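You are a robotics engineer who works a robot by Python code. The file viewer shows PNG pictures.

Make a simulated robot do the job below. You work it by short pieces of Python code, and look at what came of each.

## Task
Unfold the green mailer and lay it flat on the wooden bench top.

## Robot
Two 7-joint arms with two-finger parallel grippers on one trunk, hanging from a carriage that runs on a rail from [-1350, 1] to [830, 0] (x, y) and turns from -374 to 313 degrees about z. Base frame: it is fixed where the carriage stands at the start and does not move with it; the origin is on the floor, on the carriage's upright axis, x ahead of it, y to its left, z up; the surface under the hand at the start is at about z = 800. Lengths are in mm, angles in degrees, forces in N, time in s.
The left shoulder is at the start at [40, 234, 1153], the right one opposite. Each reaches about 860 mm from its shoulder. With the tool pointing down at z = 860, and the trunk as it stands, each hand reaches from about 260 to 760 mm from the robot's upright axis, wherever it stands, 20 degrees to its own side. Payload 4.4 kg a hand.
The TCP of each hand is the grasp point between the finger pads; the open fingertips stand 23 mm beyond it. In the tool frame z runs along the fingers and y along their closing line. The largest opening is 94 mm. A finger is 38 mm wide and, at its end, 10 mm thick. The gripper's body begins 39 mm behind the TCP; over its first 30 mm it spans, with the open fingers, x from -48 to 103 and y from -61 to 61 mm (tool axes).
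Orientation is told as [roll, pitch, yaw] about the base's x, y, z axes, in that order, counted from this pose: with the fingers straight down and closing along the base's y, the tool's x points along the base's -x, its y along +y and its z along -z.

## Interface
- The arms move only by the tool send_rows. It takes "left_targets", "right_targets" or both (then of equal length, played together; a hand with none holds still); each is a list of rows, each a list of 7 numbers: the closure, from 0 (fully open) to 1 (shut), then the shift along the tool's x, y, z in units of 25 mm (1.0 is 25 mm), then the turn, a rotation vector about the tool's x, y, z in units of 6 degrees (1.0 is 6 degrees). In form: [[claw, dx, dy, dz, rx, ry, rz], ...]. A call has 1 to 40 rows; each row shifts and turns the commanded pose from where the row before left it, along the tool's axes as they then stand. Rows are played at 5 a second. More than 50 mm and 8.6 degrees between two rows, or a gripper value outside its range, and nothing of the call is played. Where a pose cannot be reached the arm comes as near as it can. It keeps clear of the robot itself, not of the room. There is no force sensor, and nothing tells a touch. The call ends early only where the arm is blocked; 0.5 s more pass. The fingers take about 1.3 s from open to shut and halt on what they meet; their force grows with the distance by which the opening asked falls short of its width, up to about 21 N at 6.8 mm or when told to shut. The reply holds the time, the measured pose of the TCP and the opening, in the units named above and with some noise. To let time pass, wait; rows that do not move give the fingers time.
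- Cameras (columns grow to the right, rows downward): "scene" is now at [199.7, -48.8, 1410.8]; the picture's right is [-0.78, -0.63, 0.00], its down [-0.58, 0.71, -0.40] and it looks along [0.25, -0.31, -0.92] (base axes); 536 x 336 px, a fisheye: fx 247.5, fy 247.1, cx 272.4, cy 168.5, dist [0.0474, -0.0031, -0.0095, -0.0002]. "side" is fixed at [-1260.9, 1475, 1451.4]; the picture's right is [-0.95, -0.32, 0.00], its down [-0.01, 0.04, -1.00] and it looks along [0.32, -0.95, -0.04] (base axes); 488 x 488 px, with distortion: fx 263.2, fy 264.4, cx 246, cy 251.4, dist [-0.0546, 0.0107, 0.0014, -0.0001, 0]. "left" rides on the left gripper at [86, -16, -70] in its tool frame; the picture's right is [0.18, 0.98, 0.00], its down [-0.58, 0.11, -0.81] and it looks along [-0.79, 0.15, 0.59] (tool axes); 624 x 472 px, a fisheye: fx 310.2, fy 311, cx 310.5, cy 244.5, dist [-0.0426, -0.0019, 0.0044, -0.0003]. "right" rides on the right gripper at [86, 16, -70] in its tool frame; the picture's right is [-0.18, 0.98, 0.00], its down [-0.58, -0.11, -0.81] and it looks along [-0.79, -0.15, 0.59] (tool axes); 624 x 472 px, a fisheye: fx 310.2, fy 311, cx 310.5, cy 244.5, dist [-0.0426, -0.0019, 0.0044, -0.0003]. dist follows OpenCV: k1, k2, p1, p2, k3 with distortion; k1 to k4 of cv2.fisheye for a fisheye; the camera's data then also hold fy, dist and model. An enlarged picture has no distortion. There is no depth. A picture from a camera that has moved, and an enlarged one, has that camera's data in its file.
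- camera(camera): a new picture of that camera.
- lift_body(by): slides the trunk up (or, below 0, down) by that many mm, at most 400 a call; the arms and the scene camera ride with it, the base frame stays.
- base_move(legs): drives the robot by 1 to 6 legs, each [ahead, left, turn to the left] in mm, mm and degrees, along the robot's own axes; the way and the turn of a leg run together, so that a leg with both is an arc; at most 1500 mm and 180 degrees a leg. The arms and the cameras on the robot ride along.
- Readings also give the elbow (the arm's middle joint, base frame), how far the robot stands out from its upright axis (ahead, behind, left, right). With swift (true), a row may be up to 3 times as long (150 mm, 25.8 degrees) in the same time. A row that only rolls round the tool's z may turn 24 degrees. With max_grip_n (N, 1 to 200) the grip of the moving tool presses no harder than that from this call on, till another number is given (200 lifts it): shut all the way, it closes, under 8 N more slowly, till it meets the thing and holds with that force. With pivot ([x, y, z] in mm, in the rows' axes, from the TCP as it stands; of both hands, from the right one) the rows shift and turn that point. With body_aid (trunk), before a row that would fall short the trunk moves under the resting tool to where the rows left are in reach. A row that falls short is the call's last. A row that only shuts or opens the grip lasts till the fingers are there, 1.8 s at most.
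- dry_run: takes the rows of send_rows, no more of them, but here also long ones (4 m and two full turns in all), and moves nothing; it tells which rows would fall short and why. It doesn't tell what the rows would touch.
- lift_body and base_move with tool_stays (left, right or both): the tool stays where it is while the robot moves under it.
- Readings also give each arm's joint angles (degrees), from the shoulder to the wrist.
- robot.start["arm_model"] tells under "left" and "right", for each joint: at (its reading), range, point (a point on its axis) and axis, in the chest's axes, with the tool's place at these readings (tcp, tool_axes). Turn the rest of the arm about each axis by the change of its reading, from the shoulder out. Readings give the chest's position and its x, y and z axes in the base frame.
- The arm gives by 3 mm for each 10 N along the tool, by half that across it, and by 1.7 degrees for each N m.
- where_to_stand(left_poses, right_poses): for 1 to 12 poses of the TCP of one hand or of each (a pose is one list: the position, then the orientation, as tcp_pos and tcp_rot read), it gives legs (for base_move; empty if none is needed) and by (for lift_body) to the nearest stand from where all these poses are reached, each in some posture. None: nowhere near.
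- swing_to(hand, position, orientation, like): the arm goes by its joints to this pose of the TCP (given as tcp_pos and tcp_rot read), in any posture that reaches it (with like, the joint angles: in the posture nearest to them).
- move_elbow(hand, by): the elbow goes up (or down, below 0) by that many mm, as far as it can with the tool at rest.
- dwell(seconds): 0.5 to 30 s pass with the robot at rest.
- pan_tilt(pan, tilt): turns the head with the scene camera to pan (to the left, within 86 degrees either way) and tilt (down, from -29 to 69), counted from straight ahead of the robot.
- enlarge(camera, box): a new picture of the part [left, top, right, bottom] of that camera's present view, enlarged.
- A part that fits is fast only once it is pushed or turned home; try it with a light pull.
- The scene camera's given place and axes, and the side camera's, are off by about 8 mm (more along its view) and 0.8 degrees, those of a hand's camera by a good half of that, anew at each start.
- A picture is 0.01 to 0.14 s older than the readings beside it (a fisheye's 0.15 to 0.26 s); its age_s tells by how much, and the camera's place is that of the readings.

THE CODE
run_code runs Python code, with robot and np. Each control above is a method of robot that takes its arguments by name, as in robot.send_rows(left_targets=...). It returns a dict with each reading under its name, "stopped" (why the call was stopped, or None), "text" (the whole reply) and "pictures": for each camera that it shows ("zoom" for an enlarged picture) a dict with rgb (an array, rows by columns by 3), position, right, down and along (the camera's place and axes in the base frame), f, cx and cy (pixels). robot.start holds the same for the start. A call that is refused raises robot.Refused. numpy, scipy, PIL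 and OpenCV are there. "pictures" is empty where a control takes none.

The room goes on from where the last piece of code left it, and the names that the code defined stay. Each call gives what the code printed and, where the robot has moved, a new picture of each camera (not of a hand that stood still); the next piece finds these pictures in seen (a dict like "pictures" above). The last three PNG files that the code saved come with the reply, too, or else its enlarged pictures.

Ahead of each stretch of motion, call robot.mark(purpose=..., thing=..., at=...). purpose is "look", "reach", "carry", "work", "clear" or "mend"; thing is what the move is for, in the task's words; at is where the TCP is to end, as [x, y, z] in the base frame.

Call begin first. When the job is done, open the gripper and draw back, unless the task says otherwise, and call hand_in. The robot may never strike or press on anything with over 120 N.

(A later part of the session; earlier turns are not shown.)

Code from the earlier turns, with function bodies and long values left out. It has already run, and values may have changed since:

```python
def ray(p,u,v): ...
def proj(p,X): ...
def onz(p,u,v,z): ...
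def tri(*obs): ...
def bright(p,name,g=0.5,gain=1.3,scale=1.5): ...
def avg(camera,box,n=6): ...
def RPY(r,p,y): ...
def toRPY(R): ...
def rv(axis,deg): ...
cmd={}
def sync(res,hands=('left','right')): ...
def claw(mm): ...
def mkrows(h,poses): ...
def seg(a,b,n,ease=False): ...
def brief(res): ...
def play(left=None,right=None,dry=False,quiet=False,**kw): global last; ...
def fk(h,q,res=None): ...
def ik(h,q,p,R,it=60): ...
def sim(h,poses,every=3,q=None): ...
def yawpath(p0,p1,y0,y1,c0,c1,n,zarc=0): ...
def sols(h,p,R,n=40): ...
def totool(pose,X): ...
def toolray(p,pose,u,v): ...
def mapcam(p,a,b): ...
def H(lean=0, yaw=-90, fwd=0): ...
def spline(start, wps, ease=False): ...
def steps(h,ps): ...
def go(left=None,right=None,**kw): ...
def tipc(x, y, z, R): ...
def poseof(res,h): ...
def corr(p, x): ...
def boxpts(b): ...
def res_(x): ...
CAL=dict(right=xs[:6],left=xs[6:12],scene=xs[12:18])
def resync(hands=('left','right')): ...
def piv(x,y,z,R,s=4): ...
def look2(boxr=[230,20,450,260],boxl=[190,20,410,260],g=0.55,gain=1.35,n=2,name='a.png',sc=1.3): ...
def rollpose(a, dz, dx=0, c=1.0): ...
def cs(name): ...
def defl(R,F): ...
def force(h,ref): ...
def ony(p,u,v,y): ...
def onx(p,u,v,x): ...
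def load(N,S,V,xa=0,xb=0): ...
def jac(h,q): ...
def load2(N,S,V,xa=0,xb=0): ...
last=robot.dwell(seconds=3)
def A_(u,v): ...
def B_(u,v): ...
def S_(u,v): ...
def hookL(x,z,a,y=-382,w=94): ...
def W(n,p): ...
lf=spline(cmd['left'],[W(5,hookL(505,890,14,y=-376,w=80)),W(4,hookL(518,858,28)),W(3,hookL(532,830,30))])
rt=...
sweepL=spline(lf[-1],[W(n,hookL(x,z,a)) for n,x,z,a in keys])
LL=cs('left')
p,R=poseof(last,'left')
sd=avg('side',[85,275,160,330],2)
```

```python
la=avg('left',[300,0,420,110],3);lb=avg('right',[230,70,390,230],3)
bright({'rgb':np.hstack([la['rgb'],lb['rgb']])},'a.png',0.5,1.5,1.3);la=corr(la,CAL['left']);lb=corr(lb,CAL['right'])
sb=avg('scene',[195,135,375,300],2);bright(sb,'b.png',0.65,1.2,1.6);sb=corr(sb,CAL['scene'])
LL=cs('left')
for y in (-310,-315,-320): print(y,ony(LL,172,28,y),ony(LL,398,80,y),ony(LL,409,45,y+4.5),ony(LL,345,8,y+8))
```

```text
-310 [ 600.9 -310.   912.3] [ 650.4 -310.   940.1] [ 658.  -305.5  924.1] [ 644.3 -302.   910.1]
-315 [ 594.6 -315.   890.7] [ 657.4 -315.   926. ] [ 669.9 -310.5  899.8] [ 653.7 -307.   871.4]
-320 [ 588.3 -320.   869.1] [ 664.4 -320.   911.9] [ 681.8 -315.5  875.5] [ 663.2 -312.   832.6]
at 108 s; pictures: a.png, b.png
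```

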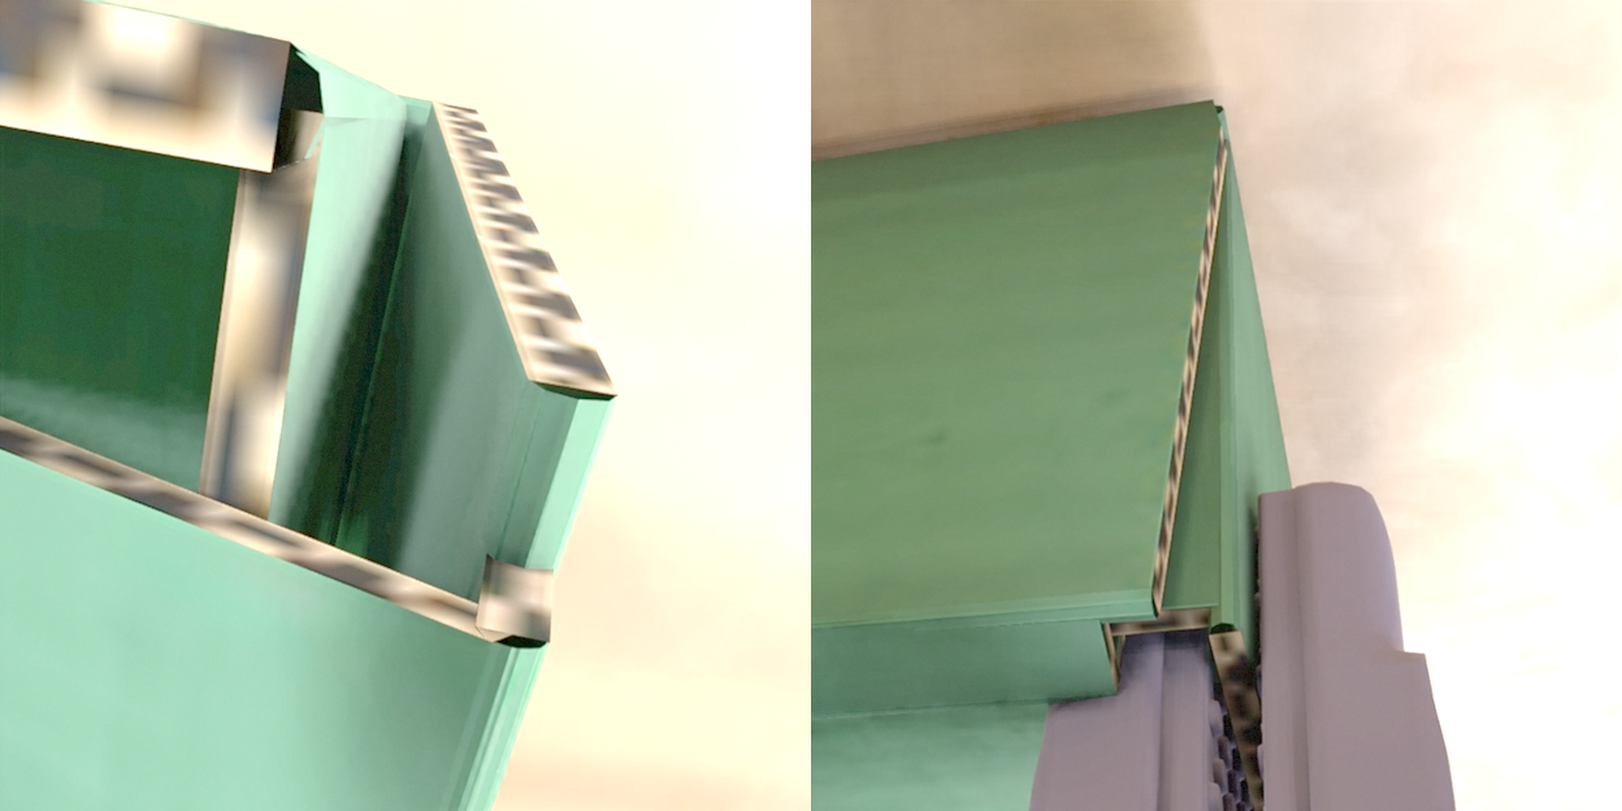

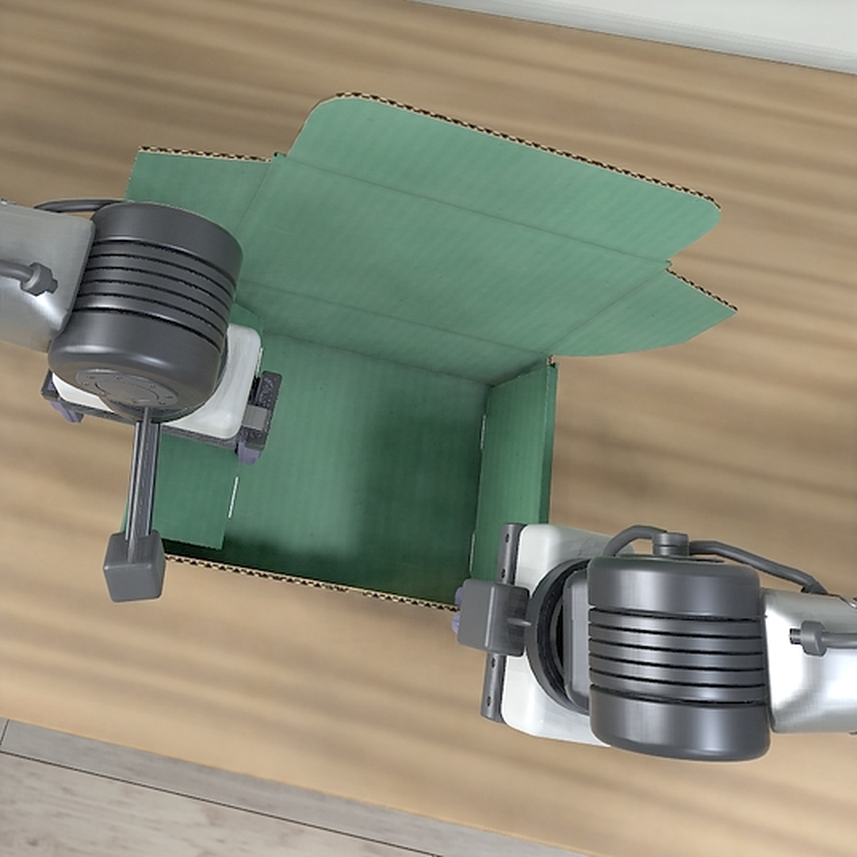

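```python
RRc=cs('right')
print('R bottom front',onz(lb,(1218-811)/1.3,103/1.3,803.5),'R bottom back',onz(RRc,100,139,803.5),onz(RRc,100,139,815))
print('R outer top front',tri((lb,(1158-811)/1.3,614/1.3),(sb,548/1.6,620/1.6)))
print('R outer top back',tri((RRc,49,220),(sb,557/1.6,366/1.6),(LL,21,262)))
print('L inner corner',tri((LL,172,28),(sb,222/1.6,550/1.6)),'L tab',tri((LL,181,135),(sb,237/1.6,478/1.6)))
print('R tabs',tri((LL,54,160),(sb,481/1.6,447/1.6)),tri((LL,29,100),(sb,473/1.6,531/1.6)))
for h in ('left','right'):
    p,R=poseof(last,h);print(h,p+23*R[:,2])
p,R=poseof(last,'left');print('pad tip',p+R@np.array([0,-47,23]))
sdc=sd
for uv in [(208,396),(425,501),(540,458),(222,322)]: print(uv,ony(sd,uv[0]/1.6,uv[1]/1.6,-310))
```

```text
R bottom front [ 438.9 -313.4  803.5] R bottom back [ 453.6 -471.4  803.5] [ 440.6 -453.3  815. ]
R outer top front (array([ 406.4, -311.4,  877.7]), array([1.3, 1.3]))
R outer top back (array([ 423. , -465.8,  879.9]), array([5.1, 4.6, 6.4]))
L inner corner (array([ 596.3, -311.1,  898. ]), array([2.2, 2.2])) L tab (array([ 598.4, -350.1,  902.9]), array([1.7, 1.7]))
R tabs (array([ 456. , -421.5,  815.7]), array([2.1, 2.1])) (array([ 451.9, -364.1,  816.1]), array([0.1, 0.1]))
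left [ 649.  -375.6  898.5]
right [ 443.7 -305.6  860.7]
pad tip [ 602.3 -375.2  893.3]
(208, 396) [ 689.  -310.   899.4]
(425, 501) [ 449.  -310.   826.6]
(540, 458) [ 326.2 -310.   874.2]
(222, 322) [ 671.1 -310.   966.9]
at 108 s; pictures: none, as the robot has not moved
```

```python
pR,Rm=poseof(last,'right');pL,Lm=poseof(last,'left')
O=np.array([439.,-313,803.])
def T(s):
    Q=rv([0,1,0],16.5*s);return Q,np.array([-80*s,9*s,0])
lf=[];rt=[]
# first two rows: take the load off
for f in (0.55,1.0):
    lf.append([cmd['left'][0]+(pL+[-1,0,0]-cmd['left'][0])*f,H(-6.4),0.])
    rt.append([cmd['right'][0]+(pR+[1,0,-1]-cmd['right'][0])*f,H(-20,0,5),1.])
N=10
for i in range(1,N+1):
    s=i/N;e=0.5*s+0.25*(1-np.cos(np.pi*s));Q,t=T(e)
    rt.append([O+t+Q@(pR+[1,0,-1]-O),Q@H(-20,0,5),1.])
    # left pad tip in the box's frame
    pb_=np.array([182+(177-182)*min(1,2*s),0,40+(33-40)*s]);a=-10+40*s
    tilt=16.5*(1-e);P=O+t+rv([0,1,0],-tilt)@pb_
    lf.append(hookL(P[0],P[2],a+tilt,y=-375.5))
robot.mark(purpose="mend",thing="green mailer",at=[float(x) for x in rt[-1][0]])
go(left=lf,right=rt)
sd=avg('side',[85,275,160,330],2);bright(sd,'c.png',0.7,1.2,1.6)
sb=avg('scene',[205,140,385,300],2);bright(sb,'b.png',0.65,1.2,1.6);sb=corr(sb,CAL['scene'])
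```

```text
left steps (np.float64(11.4), np.float64(3.1), 12)
right steps (np.float64(9.0), np.float64(2.1), 12)
every row is in reach
t 110.8 stopped None
left [566.9, -374.1, 880.3] [30.1, 0.3, -90.2] open 94.0 err [1.7 1.4 0.9] [ 0.3 -0.1 -0.2] elbow [783.3, -390.5, 1154.2] q [76.7, 13.4, -115.4, 106.1, 72.4, -97.2, 97.7]
right [378.0, -293.9, 876.4] [-4.8, -3.5, 1.7] open 3.0 err [-0.8  0.6 -2.2] [ 0.  -0.1 -0. ] elbow [43.9, -316.1, 1087.3] q [58.8, 38.1, -102.3, 132.7, 44.9, -82.3, 9.7]
at 111 s; pictures: scene, right, left, side, c.png, b.png
```

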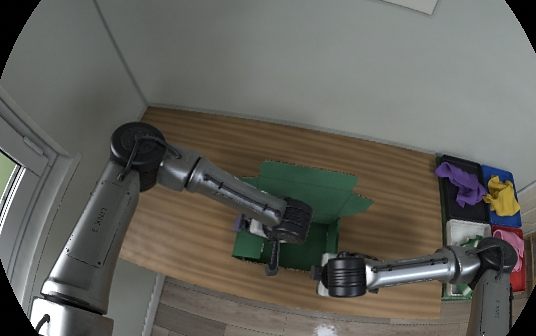

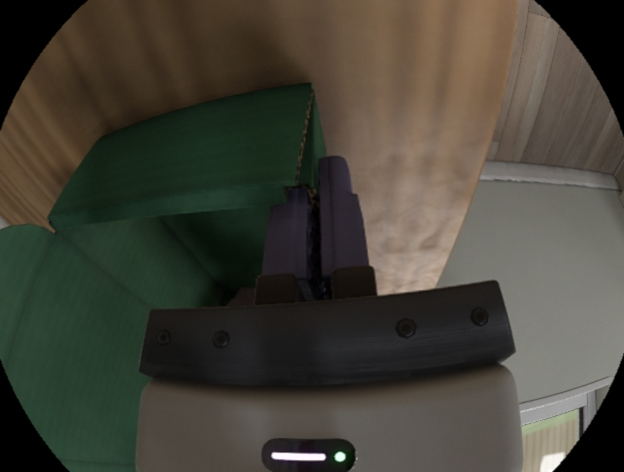

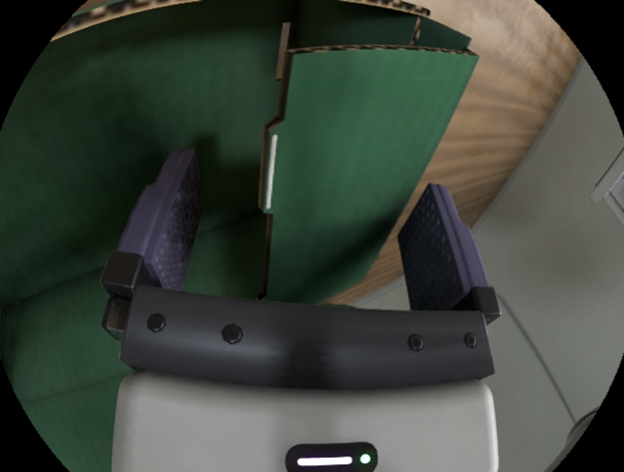

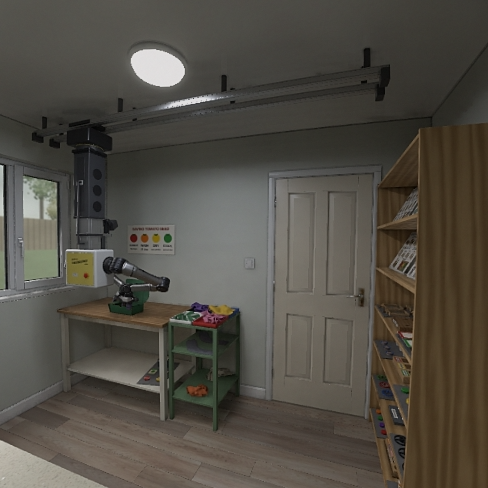

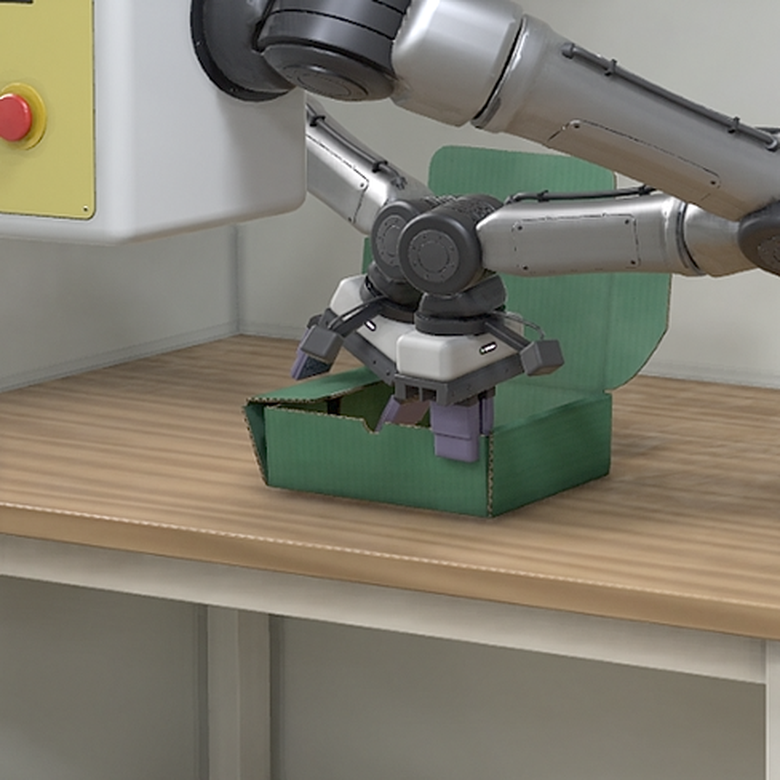

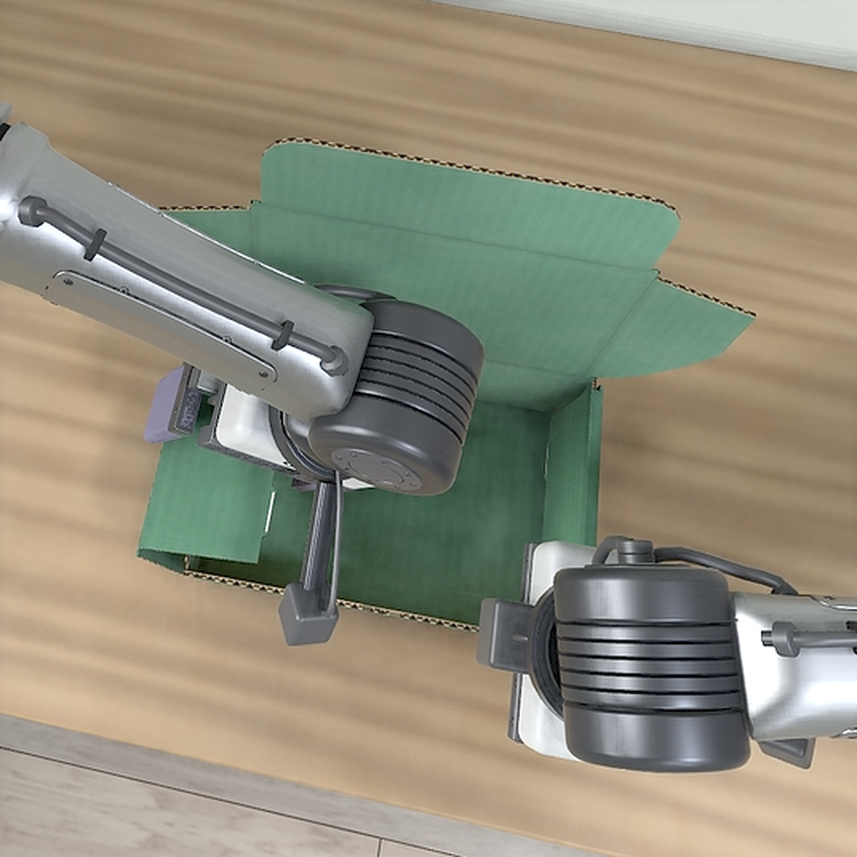

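```python
resync()
p0,R0r=cmd['right'][0].copy(),cmd['right'][1]
tip0=p0+23*R0r[:,2];print(tip0)
RH=H(-18,0,5);PH=tipc(430,tip0[1],852,RH)
s0=[p0,R0r,claw(12)]
rt=[s0]+seg(s0,[PH,RH,claw(12)],5,True)+[[PH,RH,1.]]
robot.mark(purpose="mend",thing="mailer's front wall",at=[float(x) for x in PH])
play(right=rt)
sb=avg('scene',[205,170,365,290],2);bright(sb,'b.png',0.65,1.2,1.6);sb=corr(sb,CAL['scene'])
x=robot.camera(camera='left');LL=corr(x['pictures']['left'],CAL['left']);bright(LL,'a.png',0.65,1.2,1.6)
```

```text
[ 379.5 -295.8  853.5]
t 113.3 stopped None
left [567.1, -374.3, 880.3] [30.1, 0.3, -90.2] open 94.0 err [ 0.2 -0.2  0. ] [0. 0. 0.] elbow [785.6, -390.2, 1157.7] q [76.7, 13.5, -115.4, 106.2, 72.4, -97.1, 97.7]
right [422.8, -295.4, 874.9] [-5.6, -17.8, 1.9] open 3.1 err [-0.1 -1.5  1.1] [-0.3  0.1  0.2] elbow [51.6, -305.4, 1067.4] q [54.5, 37.5, -99.0, 131.0, 40.6, -69.9, 9.3]
at 113 s; pictures: scene, right, side, b.png, a.png
```

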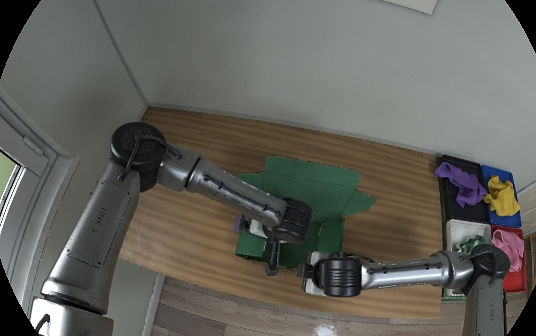

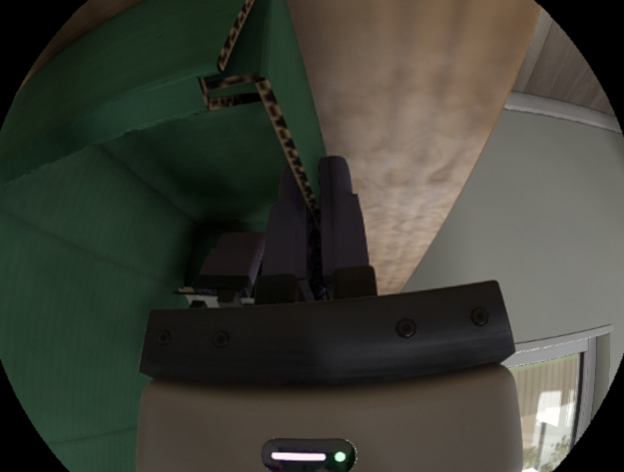

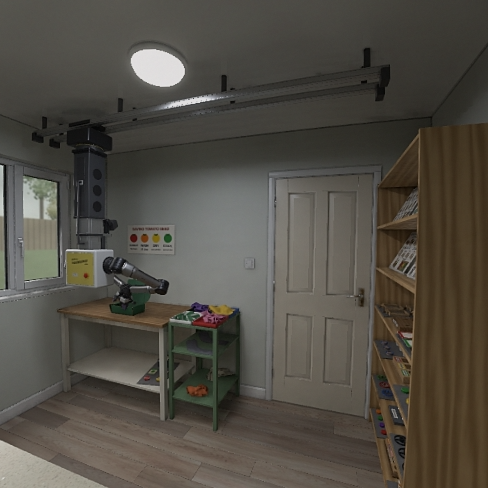

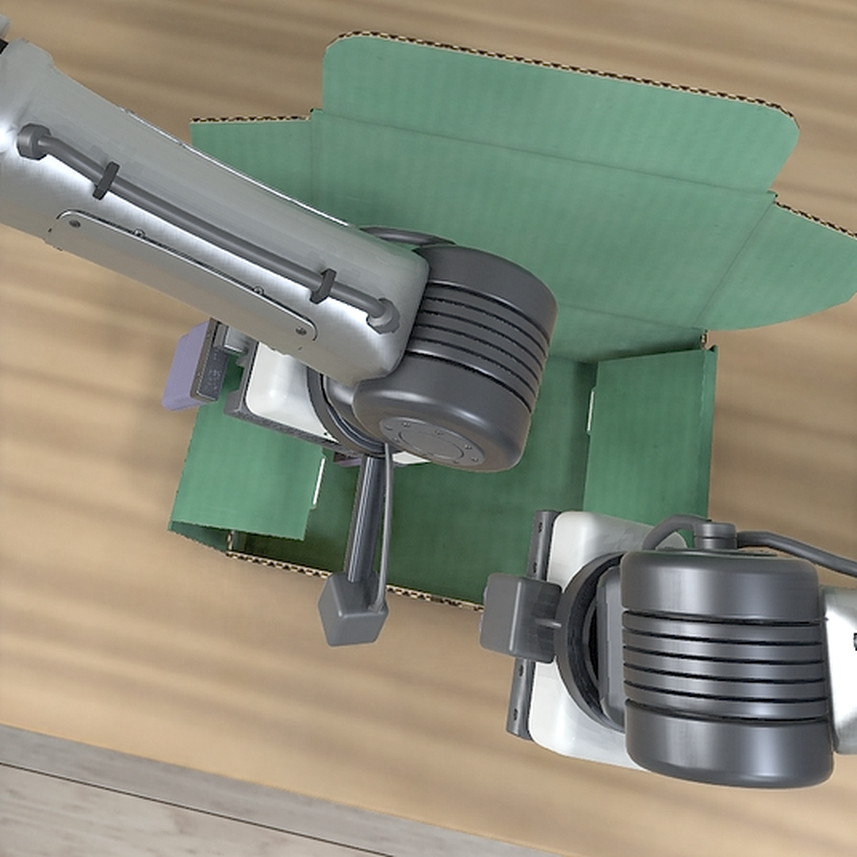

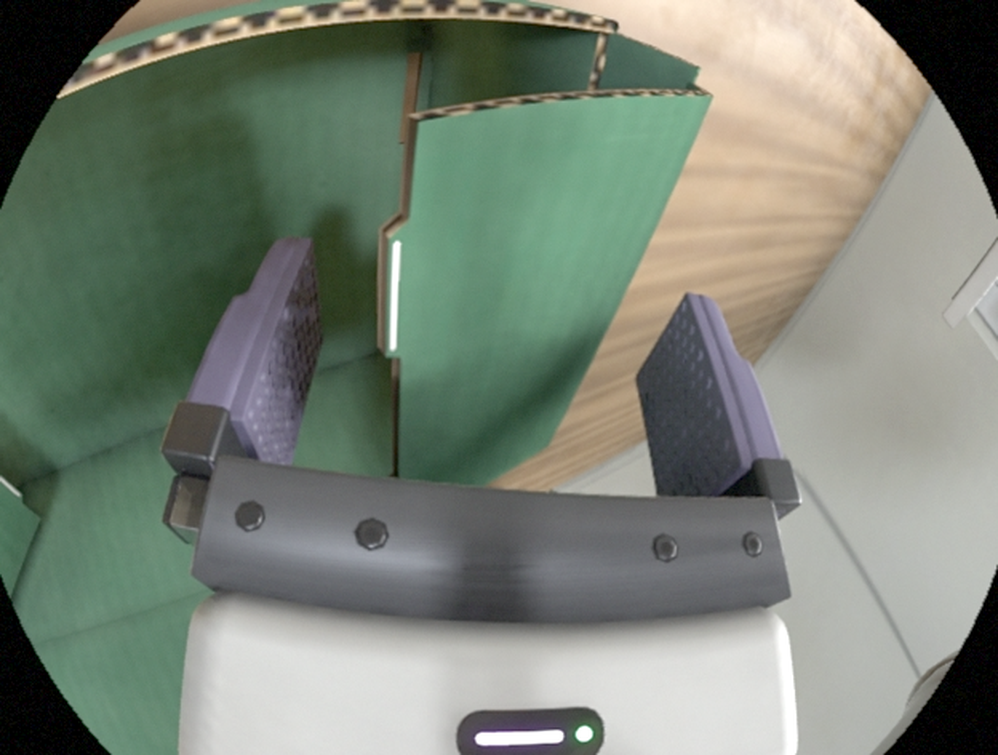

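```python
def L_(u,v): return (LL,u/1.6,v/1.6)
def Sb(u,v): return (sb,u/1.6,v/1.6)
for nm,a_,b_ in [('corner',(416,118),(304,541)),('tab1',(397,242),(314,508)),('tab2',(393,350),(322,459)),('B',(711,96),(170,521)),('A',(698,69),(167,530)),('front end',(617,23),(226,554))]:
    print(nm,tri(L_(*a_),Sb(*b_)),[onz(*Sb(*b_),z) for z in (870,880)],[onz(*L_(*a_),z) for z in (870,880)])
print('slot',onz(*L_(401,143),805.7),onz(*L_(409,52),805.7))
print('right roll',onz(*Sb(717,346),872),'right tab',onz(*Sb(590,430),843))
```

```text
corner (array([ 540.3, -309.7,  887.4]), array([0., 0.])) [array([ 541.5, -311.9,  870. ]), array([ 540.8, -310.6,  880. ])] [array([ 548.3, -317.5,  870. ]), array([ 543.7, -313. ,  880. ])]
tab1 (array([ 538.9, -325.9,  888.5]), array([0., 0.])) [array([ 540.1, -328.7,  870. ]), array([ 539.4, -327.2,  880. ])] [array([ 546.9, -341.1,  870. ]), array([ 542.6, -332.9,  880. ])]
tab2 (array([ 540.5, -350.9,  885.1]), array([0.1, 0.1])) [array([ 541.4, -353.8,  870. ]), array([ 540.7, -351.9,  880. ])] [array([ 547.1, -370.2,  870. ]), array([ 542.8, -357.4,  880. ])]
B (array([ 610.7, -307.9,  873.7]), array([1., 1.])) [array([ 611.6, -307.3,  870. ]), array([ 609.8, -306.1,  880. ])] [array([ 616.3, -310.2,  870. ]), array([ 601.1, -306.8,  880. ])]
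A (array([ 612.3, -304.1,  866.8]), array([1., 1.])) [array([ 611.8, -302.7,  870. ]), array([ 610.1, -301.6,  880. ])] [array([ 607.9, -304.3,  870. ]), array([ 594. , -301.8,  880. ])]
front end (array([ 578.7, -297.7,  873.1]), array([0.4, 0.4])) [array([ 579.1, -297.6,  870. ]), array([ 577.8, -296.6,  880. ])] [array([ 581.7, -298.7,  870. ]), array([ 571.9, -297.1,  880. ])]
slot [ 573.5 -354.9  805.7] [ 572.8 -324.7  805.7]
right roll [ 341.1 -457.3  872. ] right tab [ 400.4 -404.9  843. ]
at 113 s; pictures: none, as the robot has not moved
```

```python
keys=[(3,551,866,30),(2,559,882,28),(2,573,896,22),(3,604,902,10),(3,644,892,1),(3,676,868,0),(2,692,843,0),(2,701,820,0),(2,703,805,0)]
sweepL=spline(cmd['left'],[W(n,hookL(x,z,a,y=-376)) for n,x,z,a in keys])
robot.mark(purpose="work",thing="mailer's left side wall",at=[float(x) for x in sweepL[-1][0]])
play(left=sweepL[:10])
sd=avg('side',[85,275,160,330],2);bright(sd,'c.png',0.7,1.2,1.6)
```

```text
t 115.9 stopped None
left [647.5, -376.6, 932.5] [10.1, -0.2, -90.0] open 94.0 err [ 1.2 -0.6 -0.3] [-0.2 -0.1  0. ] elbow [925.3, -340.5, 1196.3] q [81.1, 37.4, -109.9, 123.2, 69.0, -83.4, 88.7]
right [422.8, -295.2, 874.9] [-5.6, -17.8, 2.0] open 3.0 err [-0.1 -1.3  1.1] [-0.3  0.1  0.3] elbow [51.1, -303.3, 1070.3] q [54.4, 37.4, -99.1, 130.9, 40.5, -69.8, 9.2]
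at 116 s; pictures: scene, left, side, c.png
```

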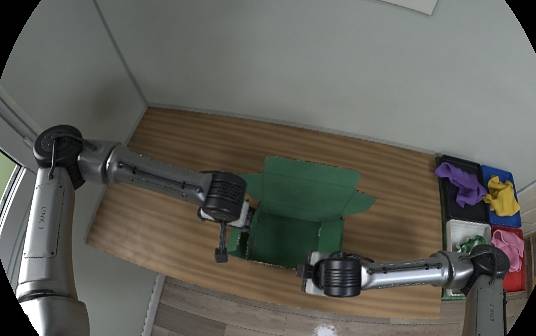

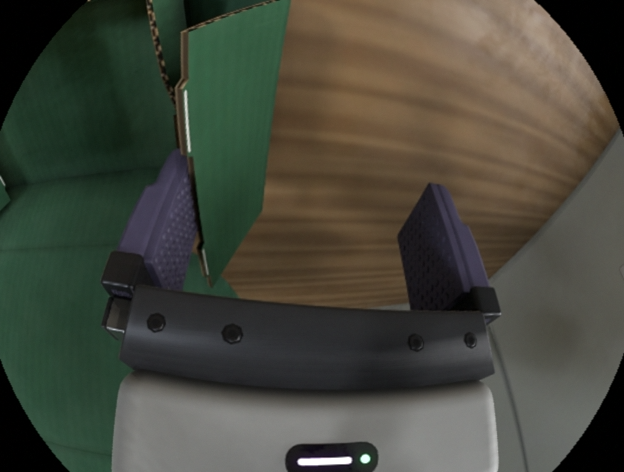

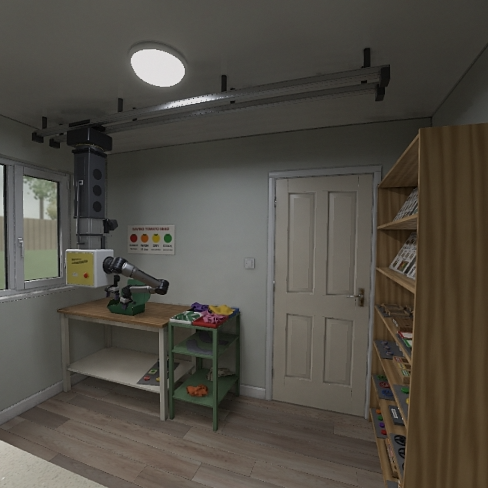

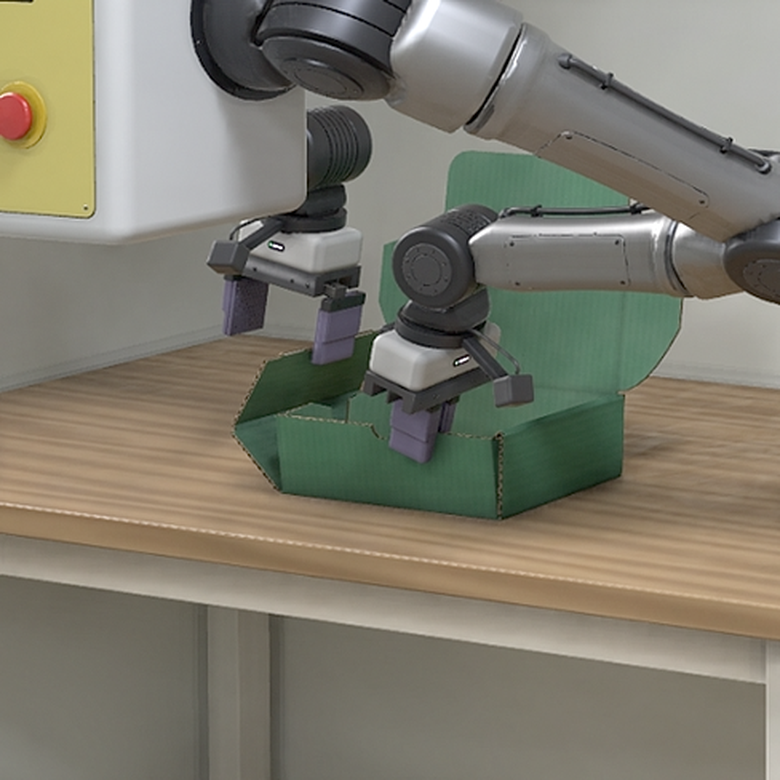

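```python
LL=cs('left');p,R=poseof(last,'left');tipL=p+R@np.array([0,-47,23]);print('tip',tipL)
n=R[:,1]
def onplane(c_,u,v,P,n):
    o,d=ray(c_,u,v);return o+d*((P-o)@n)/(d@n)
print([onplane(LL,u,v,tipL+2.6*n,n) for u,v in [(188,32),(187,92),(189,152),(212,286)]])
print(ony(LL,212,286,-447.5),ony(LL,262,211,-447.5),ony(LL,189,152,-348))
```

```text
tip [ 605.3 -376.7  901.6]
[array([ 604.9, -310.1,  918.3]), array([ 604.8, -328.4,  919.1]), array([ 604.5, -349.2,  920.6]), array([ 605.4, -446.9,  915.7])]
[ 605.4 -447.5  915.4] [ 639.2 -447.5  859.6] [ 604.8 -348.   922.2]
at 116 s; pictures: none, as the robot has not moved
```

```python
keys=[(3,642,887,2),(3,674,861,0),(2,691,838,0),(2,700,819,0),(2,702,803,0)]
sw=spline(cmd['left'],[W(n,hookL(x,z,a,y=-376)) for n,x,z,a in keys])
play(left=sw)
sd=avg('side',[80,275,160,335],2);bright(sd,'c.png',0.7,1.2,1.6)
```

```text
t 118.7 stopped None
left [750.7, -377.5, 825.5] [0.1, -0.2, -90.0] open 93.8 err [ 1.7 -1.5 -0.5] [-0.2 -0.1  0. ] elbow [1002.2, -258.1, 1158.1] q [70.3, 52.8, -113.5, 113.9, 59.6, -60.9, 70.2]
right [422.9, -295.3, 874.8] [-5.6, -17.8, 1.9] open 3.0 err [ 0.  -1.4  1. ] [-0.3  0.1  0.2] elbow [51.1, -303.3, 1070.3] q [54.4, 37.4, -99.1, 130.9, 40.5, -69.8, 9.3]
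at 119 s; pictures: scene, left, side, c.png
```

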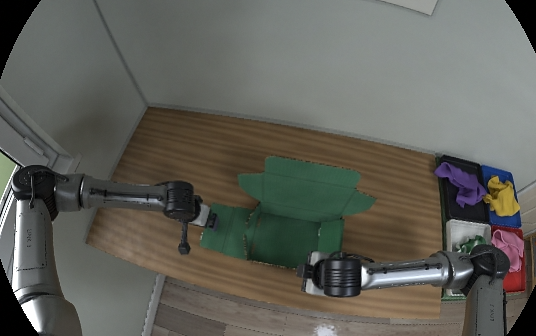

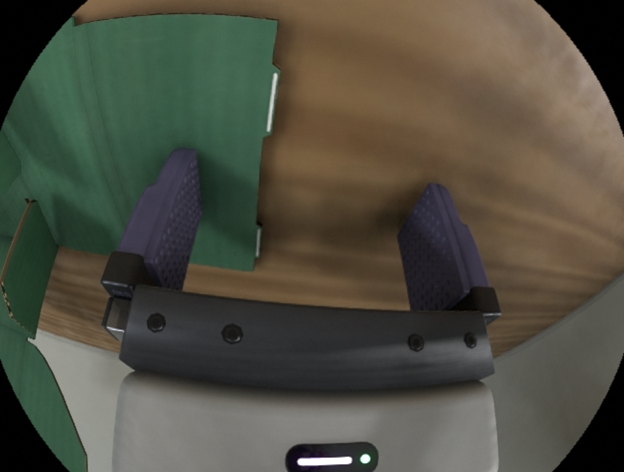

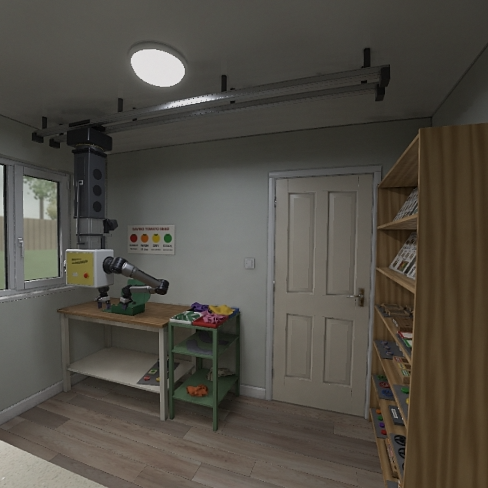

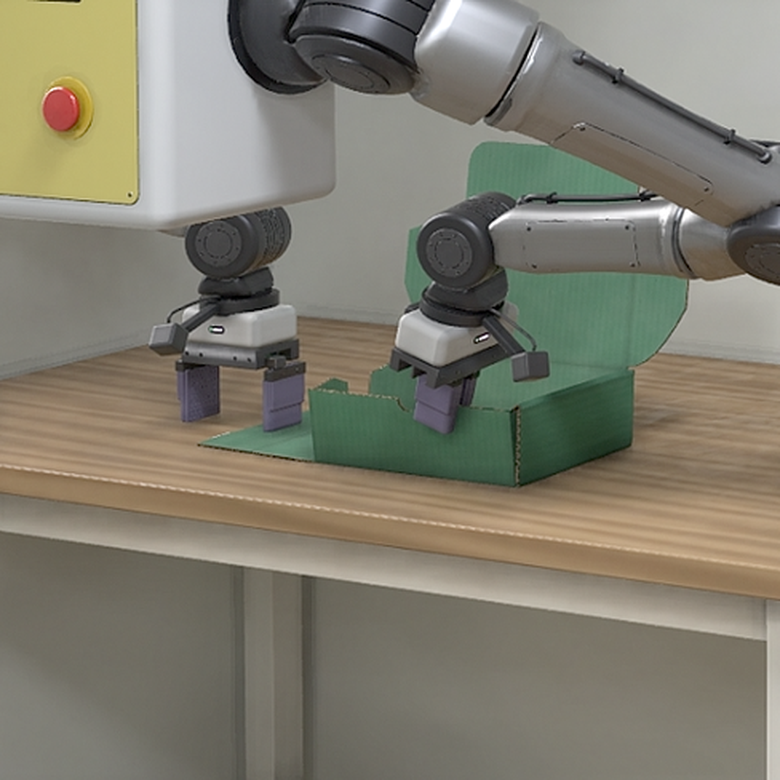

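```python
play(left=[hookL(702,800,0,y=-376)],quiet=True)
last=robot.dwell(seconds=3);brief(last)
up_=spline(cmd['left'],[W(2,hookL(700,830,0,y=-376)),W(3,hookL(680,885,0,y=-376)),W(2,hookL(655,920,0,y=-376,w=80))])
robot.mark(purpose="clear",thing="mailer's left side wall",at=[float(x) for x in up_[-1][0]])
play(left=up_)
sd=avg('side',[80,275,160,335],2);bright(sd,'c.png',0.7,1.2,1.6)
```

```text
t 122.0 stopped None
left [751.8, -377.9, 824.8] [-0.2, -0.3, -90.1] open 93.8 err [ 2.8 -1.9  1.8] [-0.3  0.2 -0.1] elbow [1002.1, -256.7, 1162.0] q [70.2, 52.8, -113.5, 113.7, 59.8, -60.6, 69.9]
right [422.8, -295.3, 874.8] [-5.6, -17.8, 1.9] open 3.0 err [-0.1 -1.4  1. ] [-0.3  0.1  0.2] elbow [51.1, -303.3, 1070.3] q [54.4, 37.5, -99.1, 130.9, 40.5, -69.8, 9.3]
t 124.1 stopped None
left [697.5, -375.9, 943.7] [0.2, -0.4, -89.9] open 79.9 err [2.5 0.1 0.7] [-0.4 -0.2  0.1] elbow [991.8, -280.9, 1208.2] q [81.6, 50.9, -108.2, 126.7, 69.9, -73.9, 78.2]
right [422.8, -295.3, 874.9] [-5.5, -17.8, 1.9] open 3.0 err [-0.1 -1.4  1.1] [-0.2  0.1  0.2] elbow [49.8, -307.5, 1069.9] q [55.3, 37.4, -99.8, 131.1, 40.7, -69.5, 9.9]
at 124 s; pictures: scene, left, side, c.png
```

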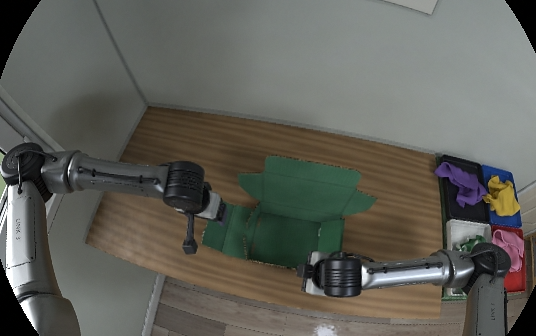

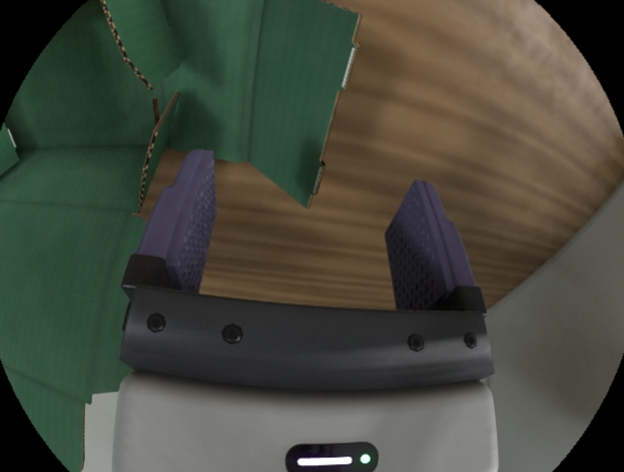

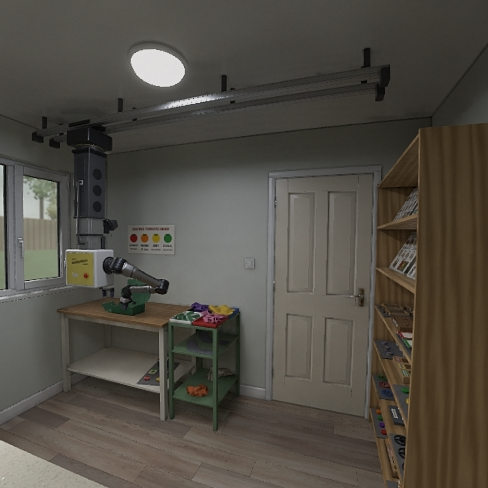

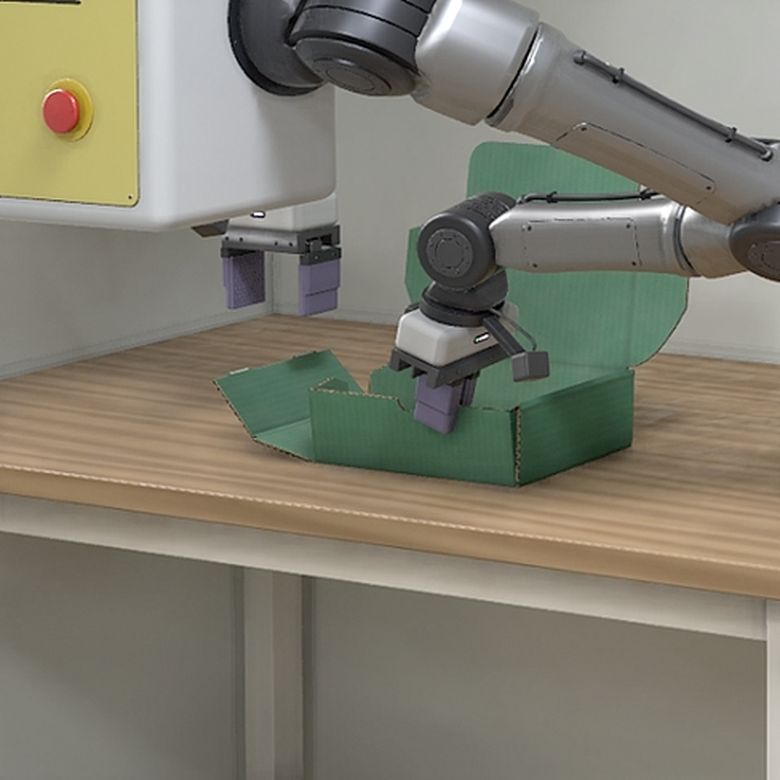

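```python
sb=avg('scene',[190,180,300,280],3);bright(sb,'b.png',0.6,1.3,1.7);sb=corr(sb,CAL['scene'])
la=avg('left',[100,0,380,230],3);bright(la,'a.png',0.6,1.3,1.6);la=corr(la,CAL['left'])
sd=avg('side',[98,295,128,320],3);bright(sd,'c.png',0.7,1.2,1.6)
```

```text
at 124 s; pictures: b.png, a.png, c.png
```

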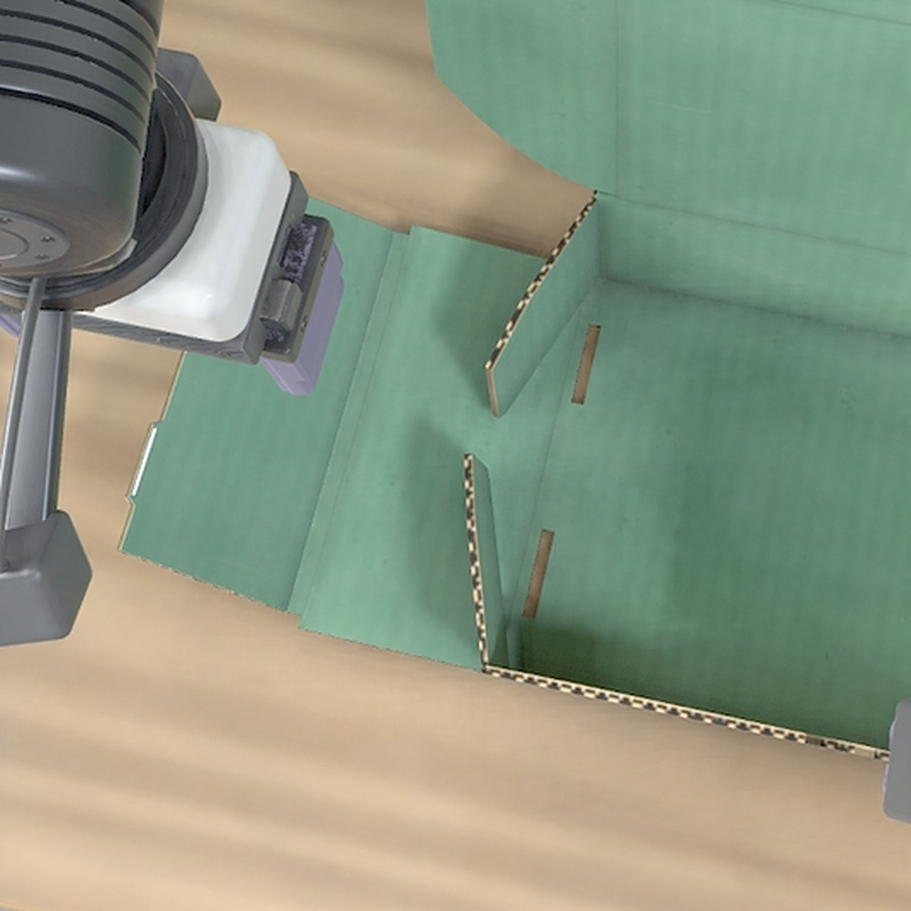

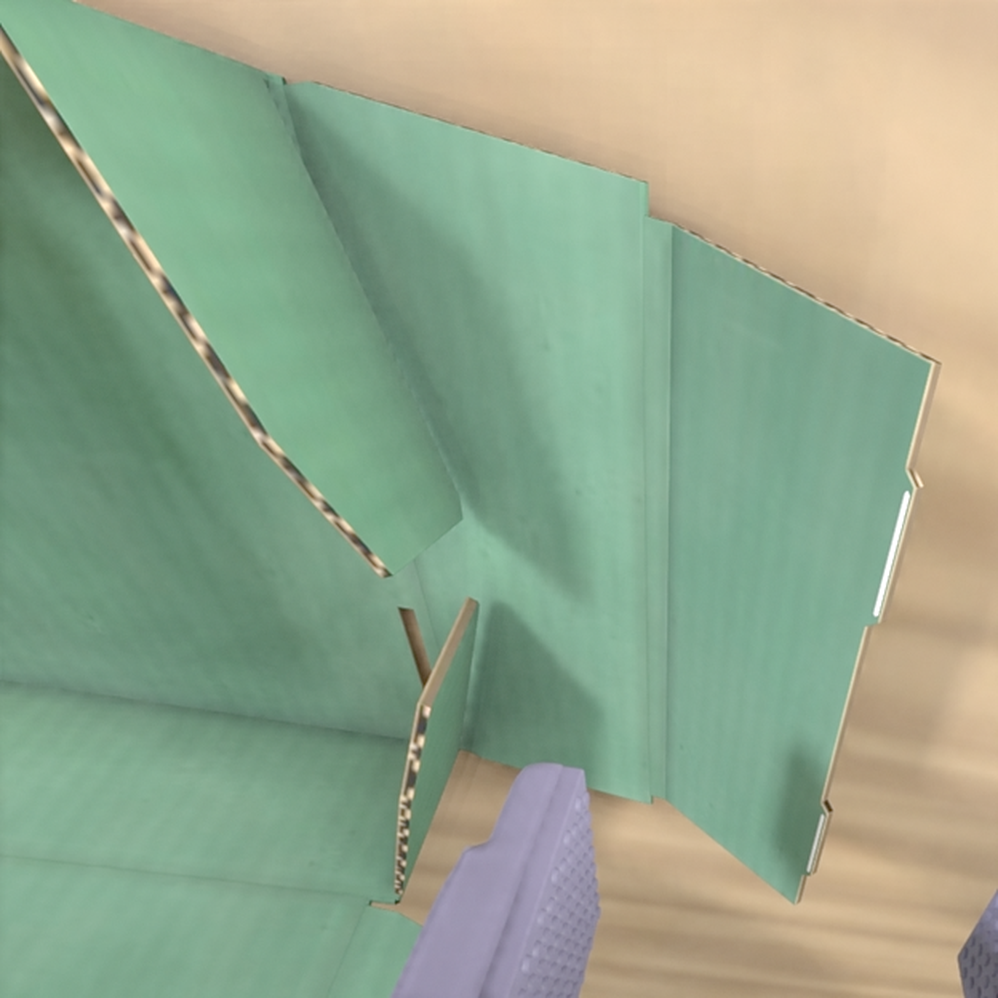

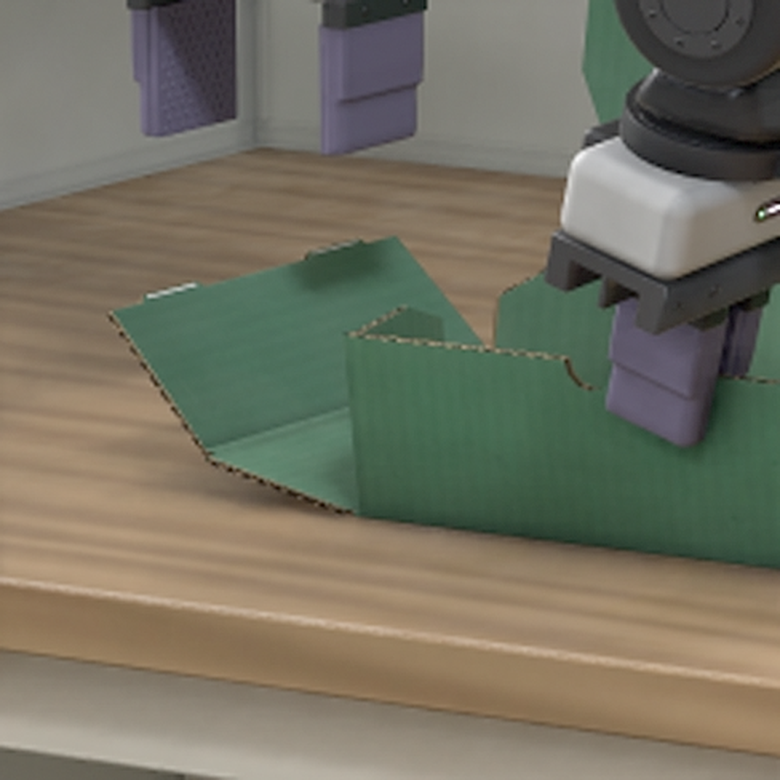

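```python
def La(u,v): return (la,u/1.6,v/1.6)
def Sb(u,v): return (sb,u/1.7,v/1.7)
pts={}
for nm,a_,b_ in [('E front',(933,363),(121,549)),('tab1',(906,492),(135,494)),('tab2',(877,616),(153,430)),('B front',(672,223),(288,610)),('A front',(648,183),(299,627)),('A back',(652,802),(411,227)),('B back',(666,798),(393,233)),
  ('ear F top tip',(386,575),(468,455)),('ear F low tip',(463,519),(486,463)),('ear K top tip',(425,707),(489,366)),('ear K low tip',(473,600),(498,414)),('ear K hinge top',(398,902),(596,193)),('slot back',(406,608),(578,403))]:
    X,e=tri(La(*a_),Sb(*b_));pts[nm]=X;print(nm,X,e)
print('C front',onz(*La(286,82),801.3),onz(*La(286,82),803.5),'C back',onz(*La(465,750),802.6),onz(*Sb(603,278),802.6))
print('E back',ony(*La(797,903),-447))
```

```text
E front [ 707.9 -311.   865.7] [1.1 1.1]
tab1 [ 707.1 -327.5  874. ] [0.9 0.9]
tab2 [ 707.3 -348.1  877.6] [0.7 0.7]
B front [ 658.4 -308.8  816.3] [0.7 0.7]
A front [ 653.4 -304.5  813.7] [0.8 0.8]
A back [ 654.5 -454.7  817.4] [0.1 0.1]
B back [ 660.1 -450.1  819.7] [0.1 0.1]
ear F top tip [ 603.2 -365.9  861. ] [1.2 1.2]
ear F low tip [ 603.4 -373.3  811.3] [0.2 0.2]
ear K top tip [ 603.7 -396.7  862.5] [0.8 0.8]
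ear K low tip [ 603.2 -391.4  816.2] [0.5 0.5]
ear K hinge top [ 580.6 -464.1  871.8] [1.1 1.1]
slot back [ 576.6 -405.   802.2] [0.6 0.6]
C front [ 582.8 -306.7  801.3] [ 583.8 -306.6  803.5] C back [ 583.3 -455.6  802.6] [ 578.1 -454.4  802.6]
E back [ 709.2 -447.   866.8]
at 124 s; pictures: none, as the robot has not moved
```

```python
resync()
def dirv(a,sg=1): return np.array([sg*np.cos(np.radians(a)),0,np.sin(np.radians(a))])
def fork(side,Cx,beta,cC,cA,cB,s=30,w=4,extra=0,y=-378):
    # side +1: left chain, -1: right chain; Cx: x of its base crease with the box flat; the box tilts about its other base crease
    O=np.array([Cx-side*238.5,y,800.])
    C=O+238.5*dirv(beta,side)+1.3*dirv(beta+90,side)
    B=C+69*dirv(beta+cC,side)+6.5*dirv(beta+cC+cA,side)
    a=beta+cC+cA+cB
    mid=B+(s+18)*dirv(a,side)
    R=H(side*(90-(a+extra)))
    return [mid-5*R[:,2],R,claw(w)]
CL=585.5
f0=fork(1,CL,0,11.5,16.5,16.5,s=88,w=32);f1=fork(1,CL,0,11.5,16.5,16.5,s=30,w=22);f2=fork(1,CL,0,11.5,16.5,16.5,s=30,w=4)
lf=spline(cmd['left'],[(4,[742,-377,925],H(26),claw(50)),W(3,f0),W(4,f1)])+[f2]
pR0,RR0=cmd['right'][0].copy(),cmd['right'][1].copy()
def tiltR(beta):
    Q=rv([0,1,0],-beta);O=np.array([CL-238.5,0,800.]);return [O+Q@(pR0-O),Q@RR0,1.]
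def states(seq):
    out=[];prev=np.array(seq[0][1:],float)
    for st in seq[1:]:
        n=st[0];cur=np.array(st[1:],float)
        for i in range(1,n+1):
            s=i/n;s=0.5*s+0.25*(1-np.cos(np.pi*s));out.append(prev+(cur-prev)*s)
        prev=cur
    return out
ST=states([(0,0,11.5,16.5,16.5,0),(12,25,6,-21,-21,-4),(2,25,6,-21,-21,-4),(5,25,-20,-3,-3,-1),(2,25,-20,-3,-3,-1),(4,25,0,0,0,0)])
bl=[fork(1,CL,b,c_,a_,b_,extra=e) for b,c_,a_,b_,e in ST];br=[tiltR(x[0]) for x in ST]
play(left=lf+bl,right=[cmd['right']]*len(lf)+br,dry=True)
sim('left',lf+bl,5);sim('right',br,12)
robot.mark(purpose="reach",thing="mailer's left inner wall",at=[float(x) for x in f2[0]])
print(steps('left',lf));play(left=lf)
```

```text
every row is in reach
0 [ 714.7 -376.2  941. ] elbow [1016.7 -251.5 1206.5] q [  80.5   56.6 -107.3  126.3   71.9  -67.    71.4] e 0.0
5 [ 740.1 -377.8  906.4] elbow [1053.4 -180.  1184.5] q [  68.4   67.7 -103.3  115.4  104.8  -38.1   27.4] e 0.0
10 [ 696.7 -378.   855.3] elbow [1029.  -207.2 1144.3] q [  60.9   60.2 -103.3  109.2  111.5  -29.5   18.6] e 0.0
15 [ 702.  -378.   879.5] elbow [1037.2 -170.7 1119.2] q [ 46.8  62.8 -86.9 105.3 140.2 -37.  -10.9] e 0.0
20 [ 691.3 -378.   915.7] elbow [1015.8 -135.8 1054.3] q [ 25.3  56.9 -62.3  97.8 164.  -56.6 -31.2] e 0.2
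25 [ 680.1 -378.   928.2] elbow [ 987.9 -115.6 1009.6] q [ 15.6  49.8 -48.7  95.4 164.  -64.3 -29.5] e 0.2
30 [ 690.8 -378.   907.2] elbow [1005.5 -120.3 1032.7] q [ 18.7  54.1 -52.6  97.  155.9 -58.1 -25.4] e 0.2
35 [ 683. -378.  947.] elbow [1039.5 -142.2 1100. ] q [ 33.3  63.3 -63.7 112.2 135.1 -42.5  -0.5] e 0.0
36 [ 679.1 -378.   956.3] elbow [1043.2 -150.7 1114.7] q [ 38.5  64.5 -67.6 115.4 127.2 -40.6   8.9] e 0.1
0 [ 421.1 -295.3  876.5] elbow [  44.7 -305.3 1071.6] q [ 55.3  38.3 -99.5 131.4  40.7 -68.    9.3] e 0.1
12 [ 384.  -295.3  899.9] elbow [ -39.  -238.  1102.3] q [ 51.6  55.2 -97.6 133.9  42.2 -35.8  -1.3] e 0.1
24 [ 384.  -295.3  899.9] elbow [ -39.  -238.  1102.3] q [ 51.6  55.2 -97.6 133.9  42.2 -35.8  -1.3] e 0.1
(np.float64(18.0), np.float64(6.6), 12)
t 127.4 stopped None
left [694.8, -377.6, 855.1] [-45.6, 0.0, -90.2] open 4.0 err [-1.9  0.4 -0.2] [ 0.   0.1 -0.2] elbow [1030.3, -207.5, 1143.5] q [60.8, 59.9, -103.3, 109.2, 111.5, -29.5, 18.7]
right [422.8, -295.3, 874.9] [-5.6, -17.8, 1.9] open 3.0 err [0. 0. 0.] [-0.1 -0.  -0. ] elbow [49.8, -307.5, 1069.9] q [55.3, 37.4, -99.8, 131.1, 40.7, -69.5, 9.9]
at 127 s; pictures: scene, left, side
```

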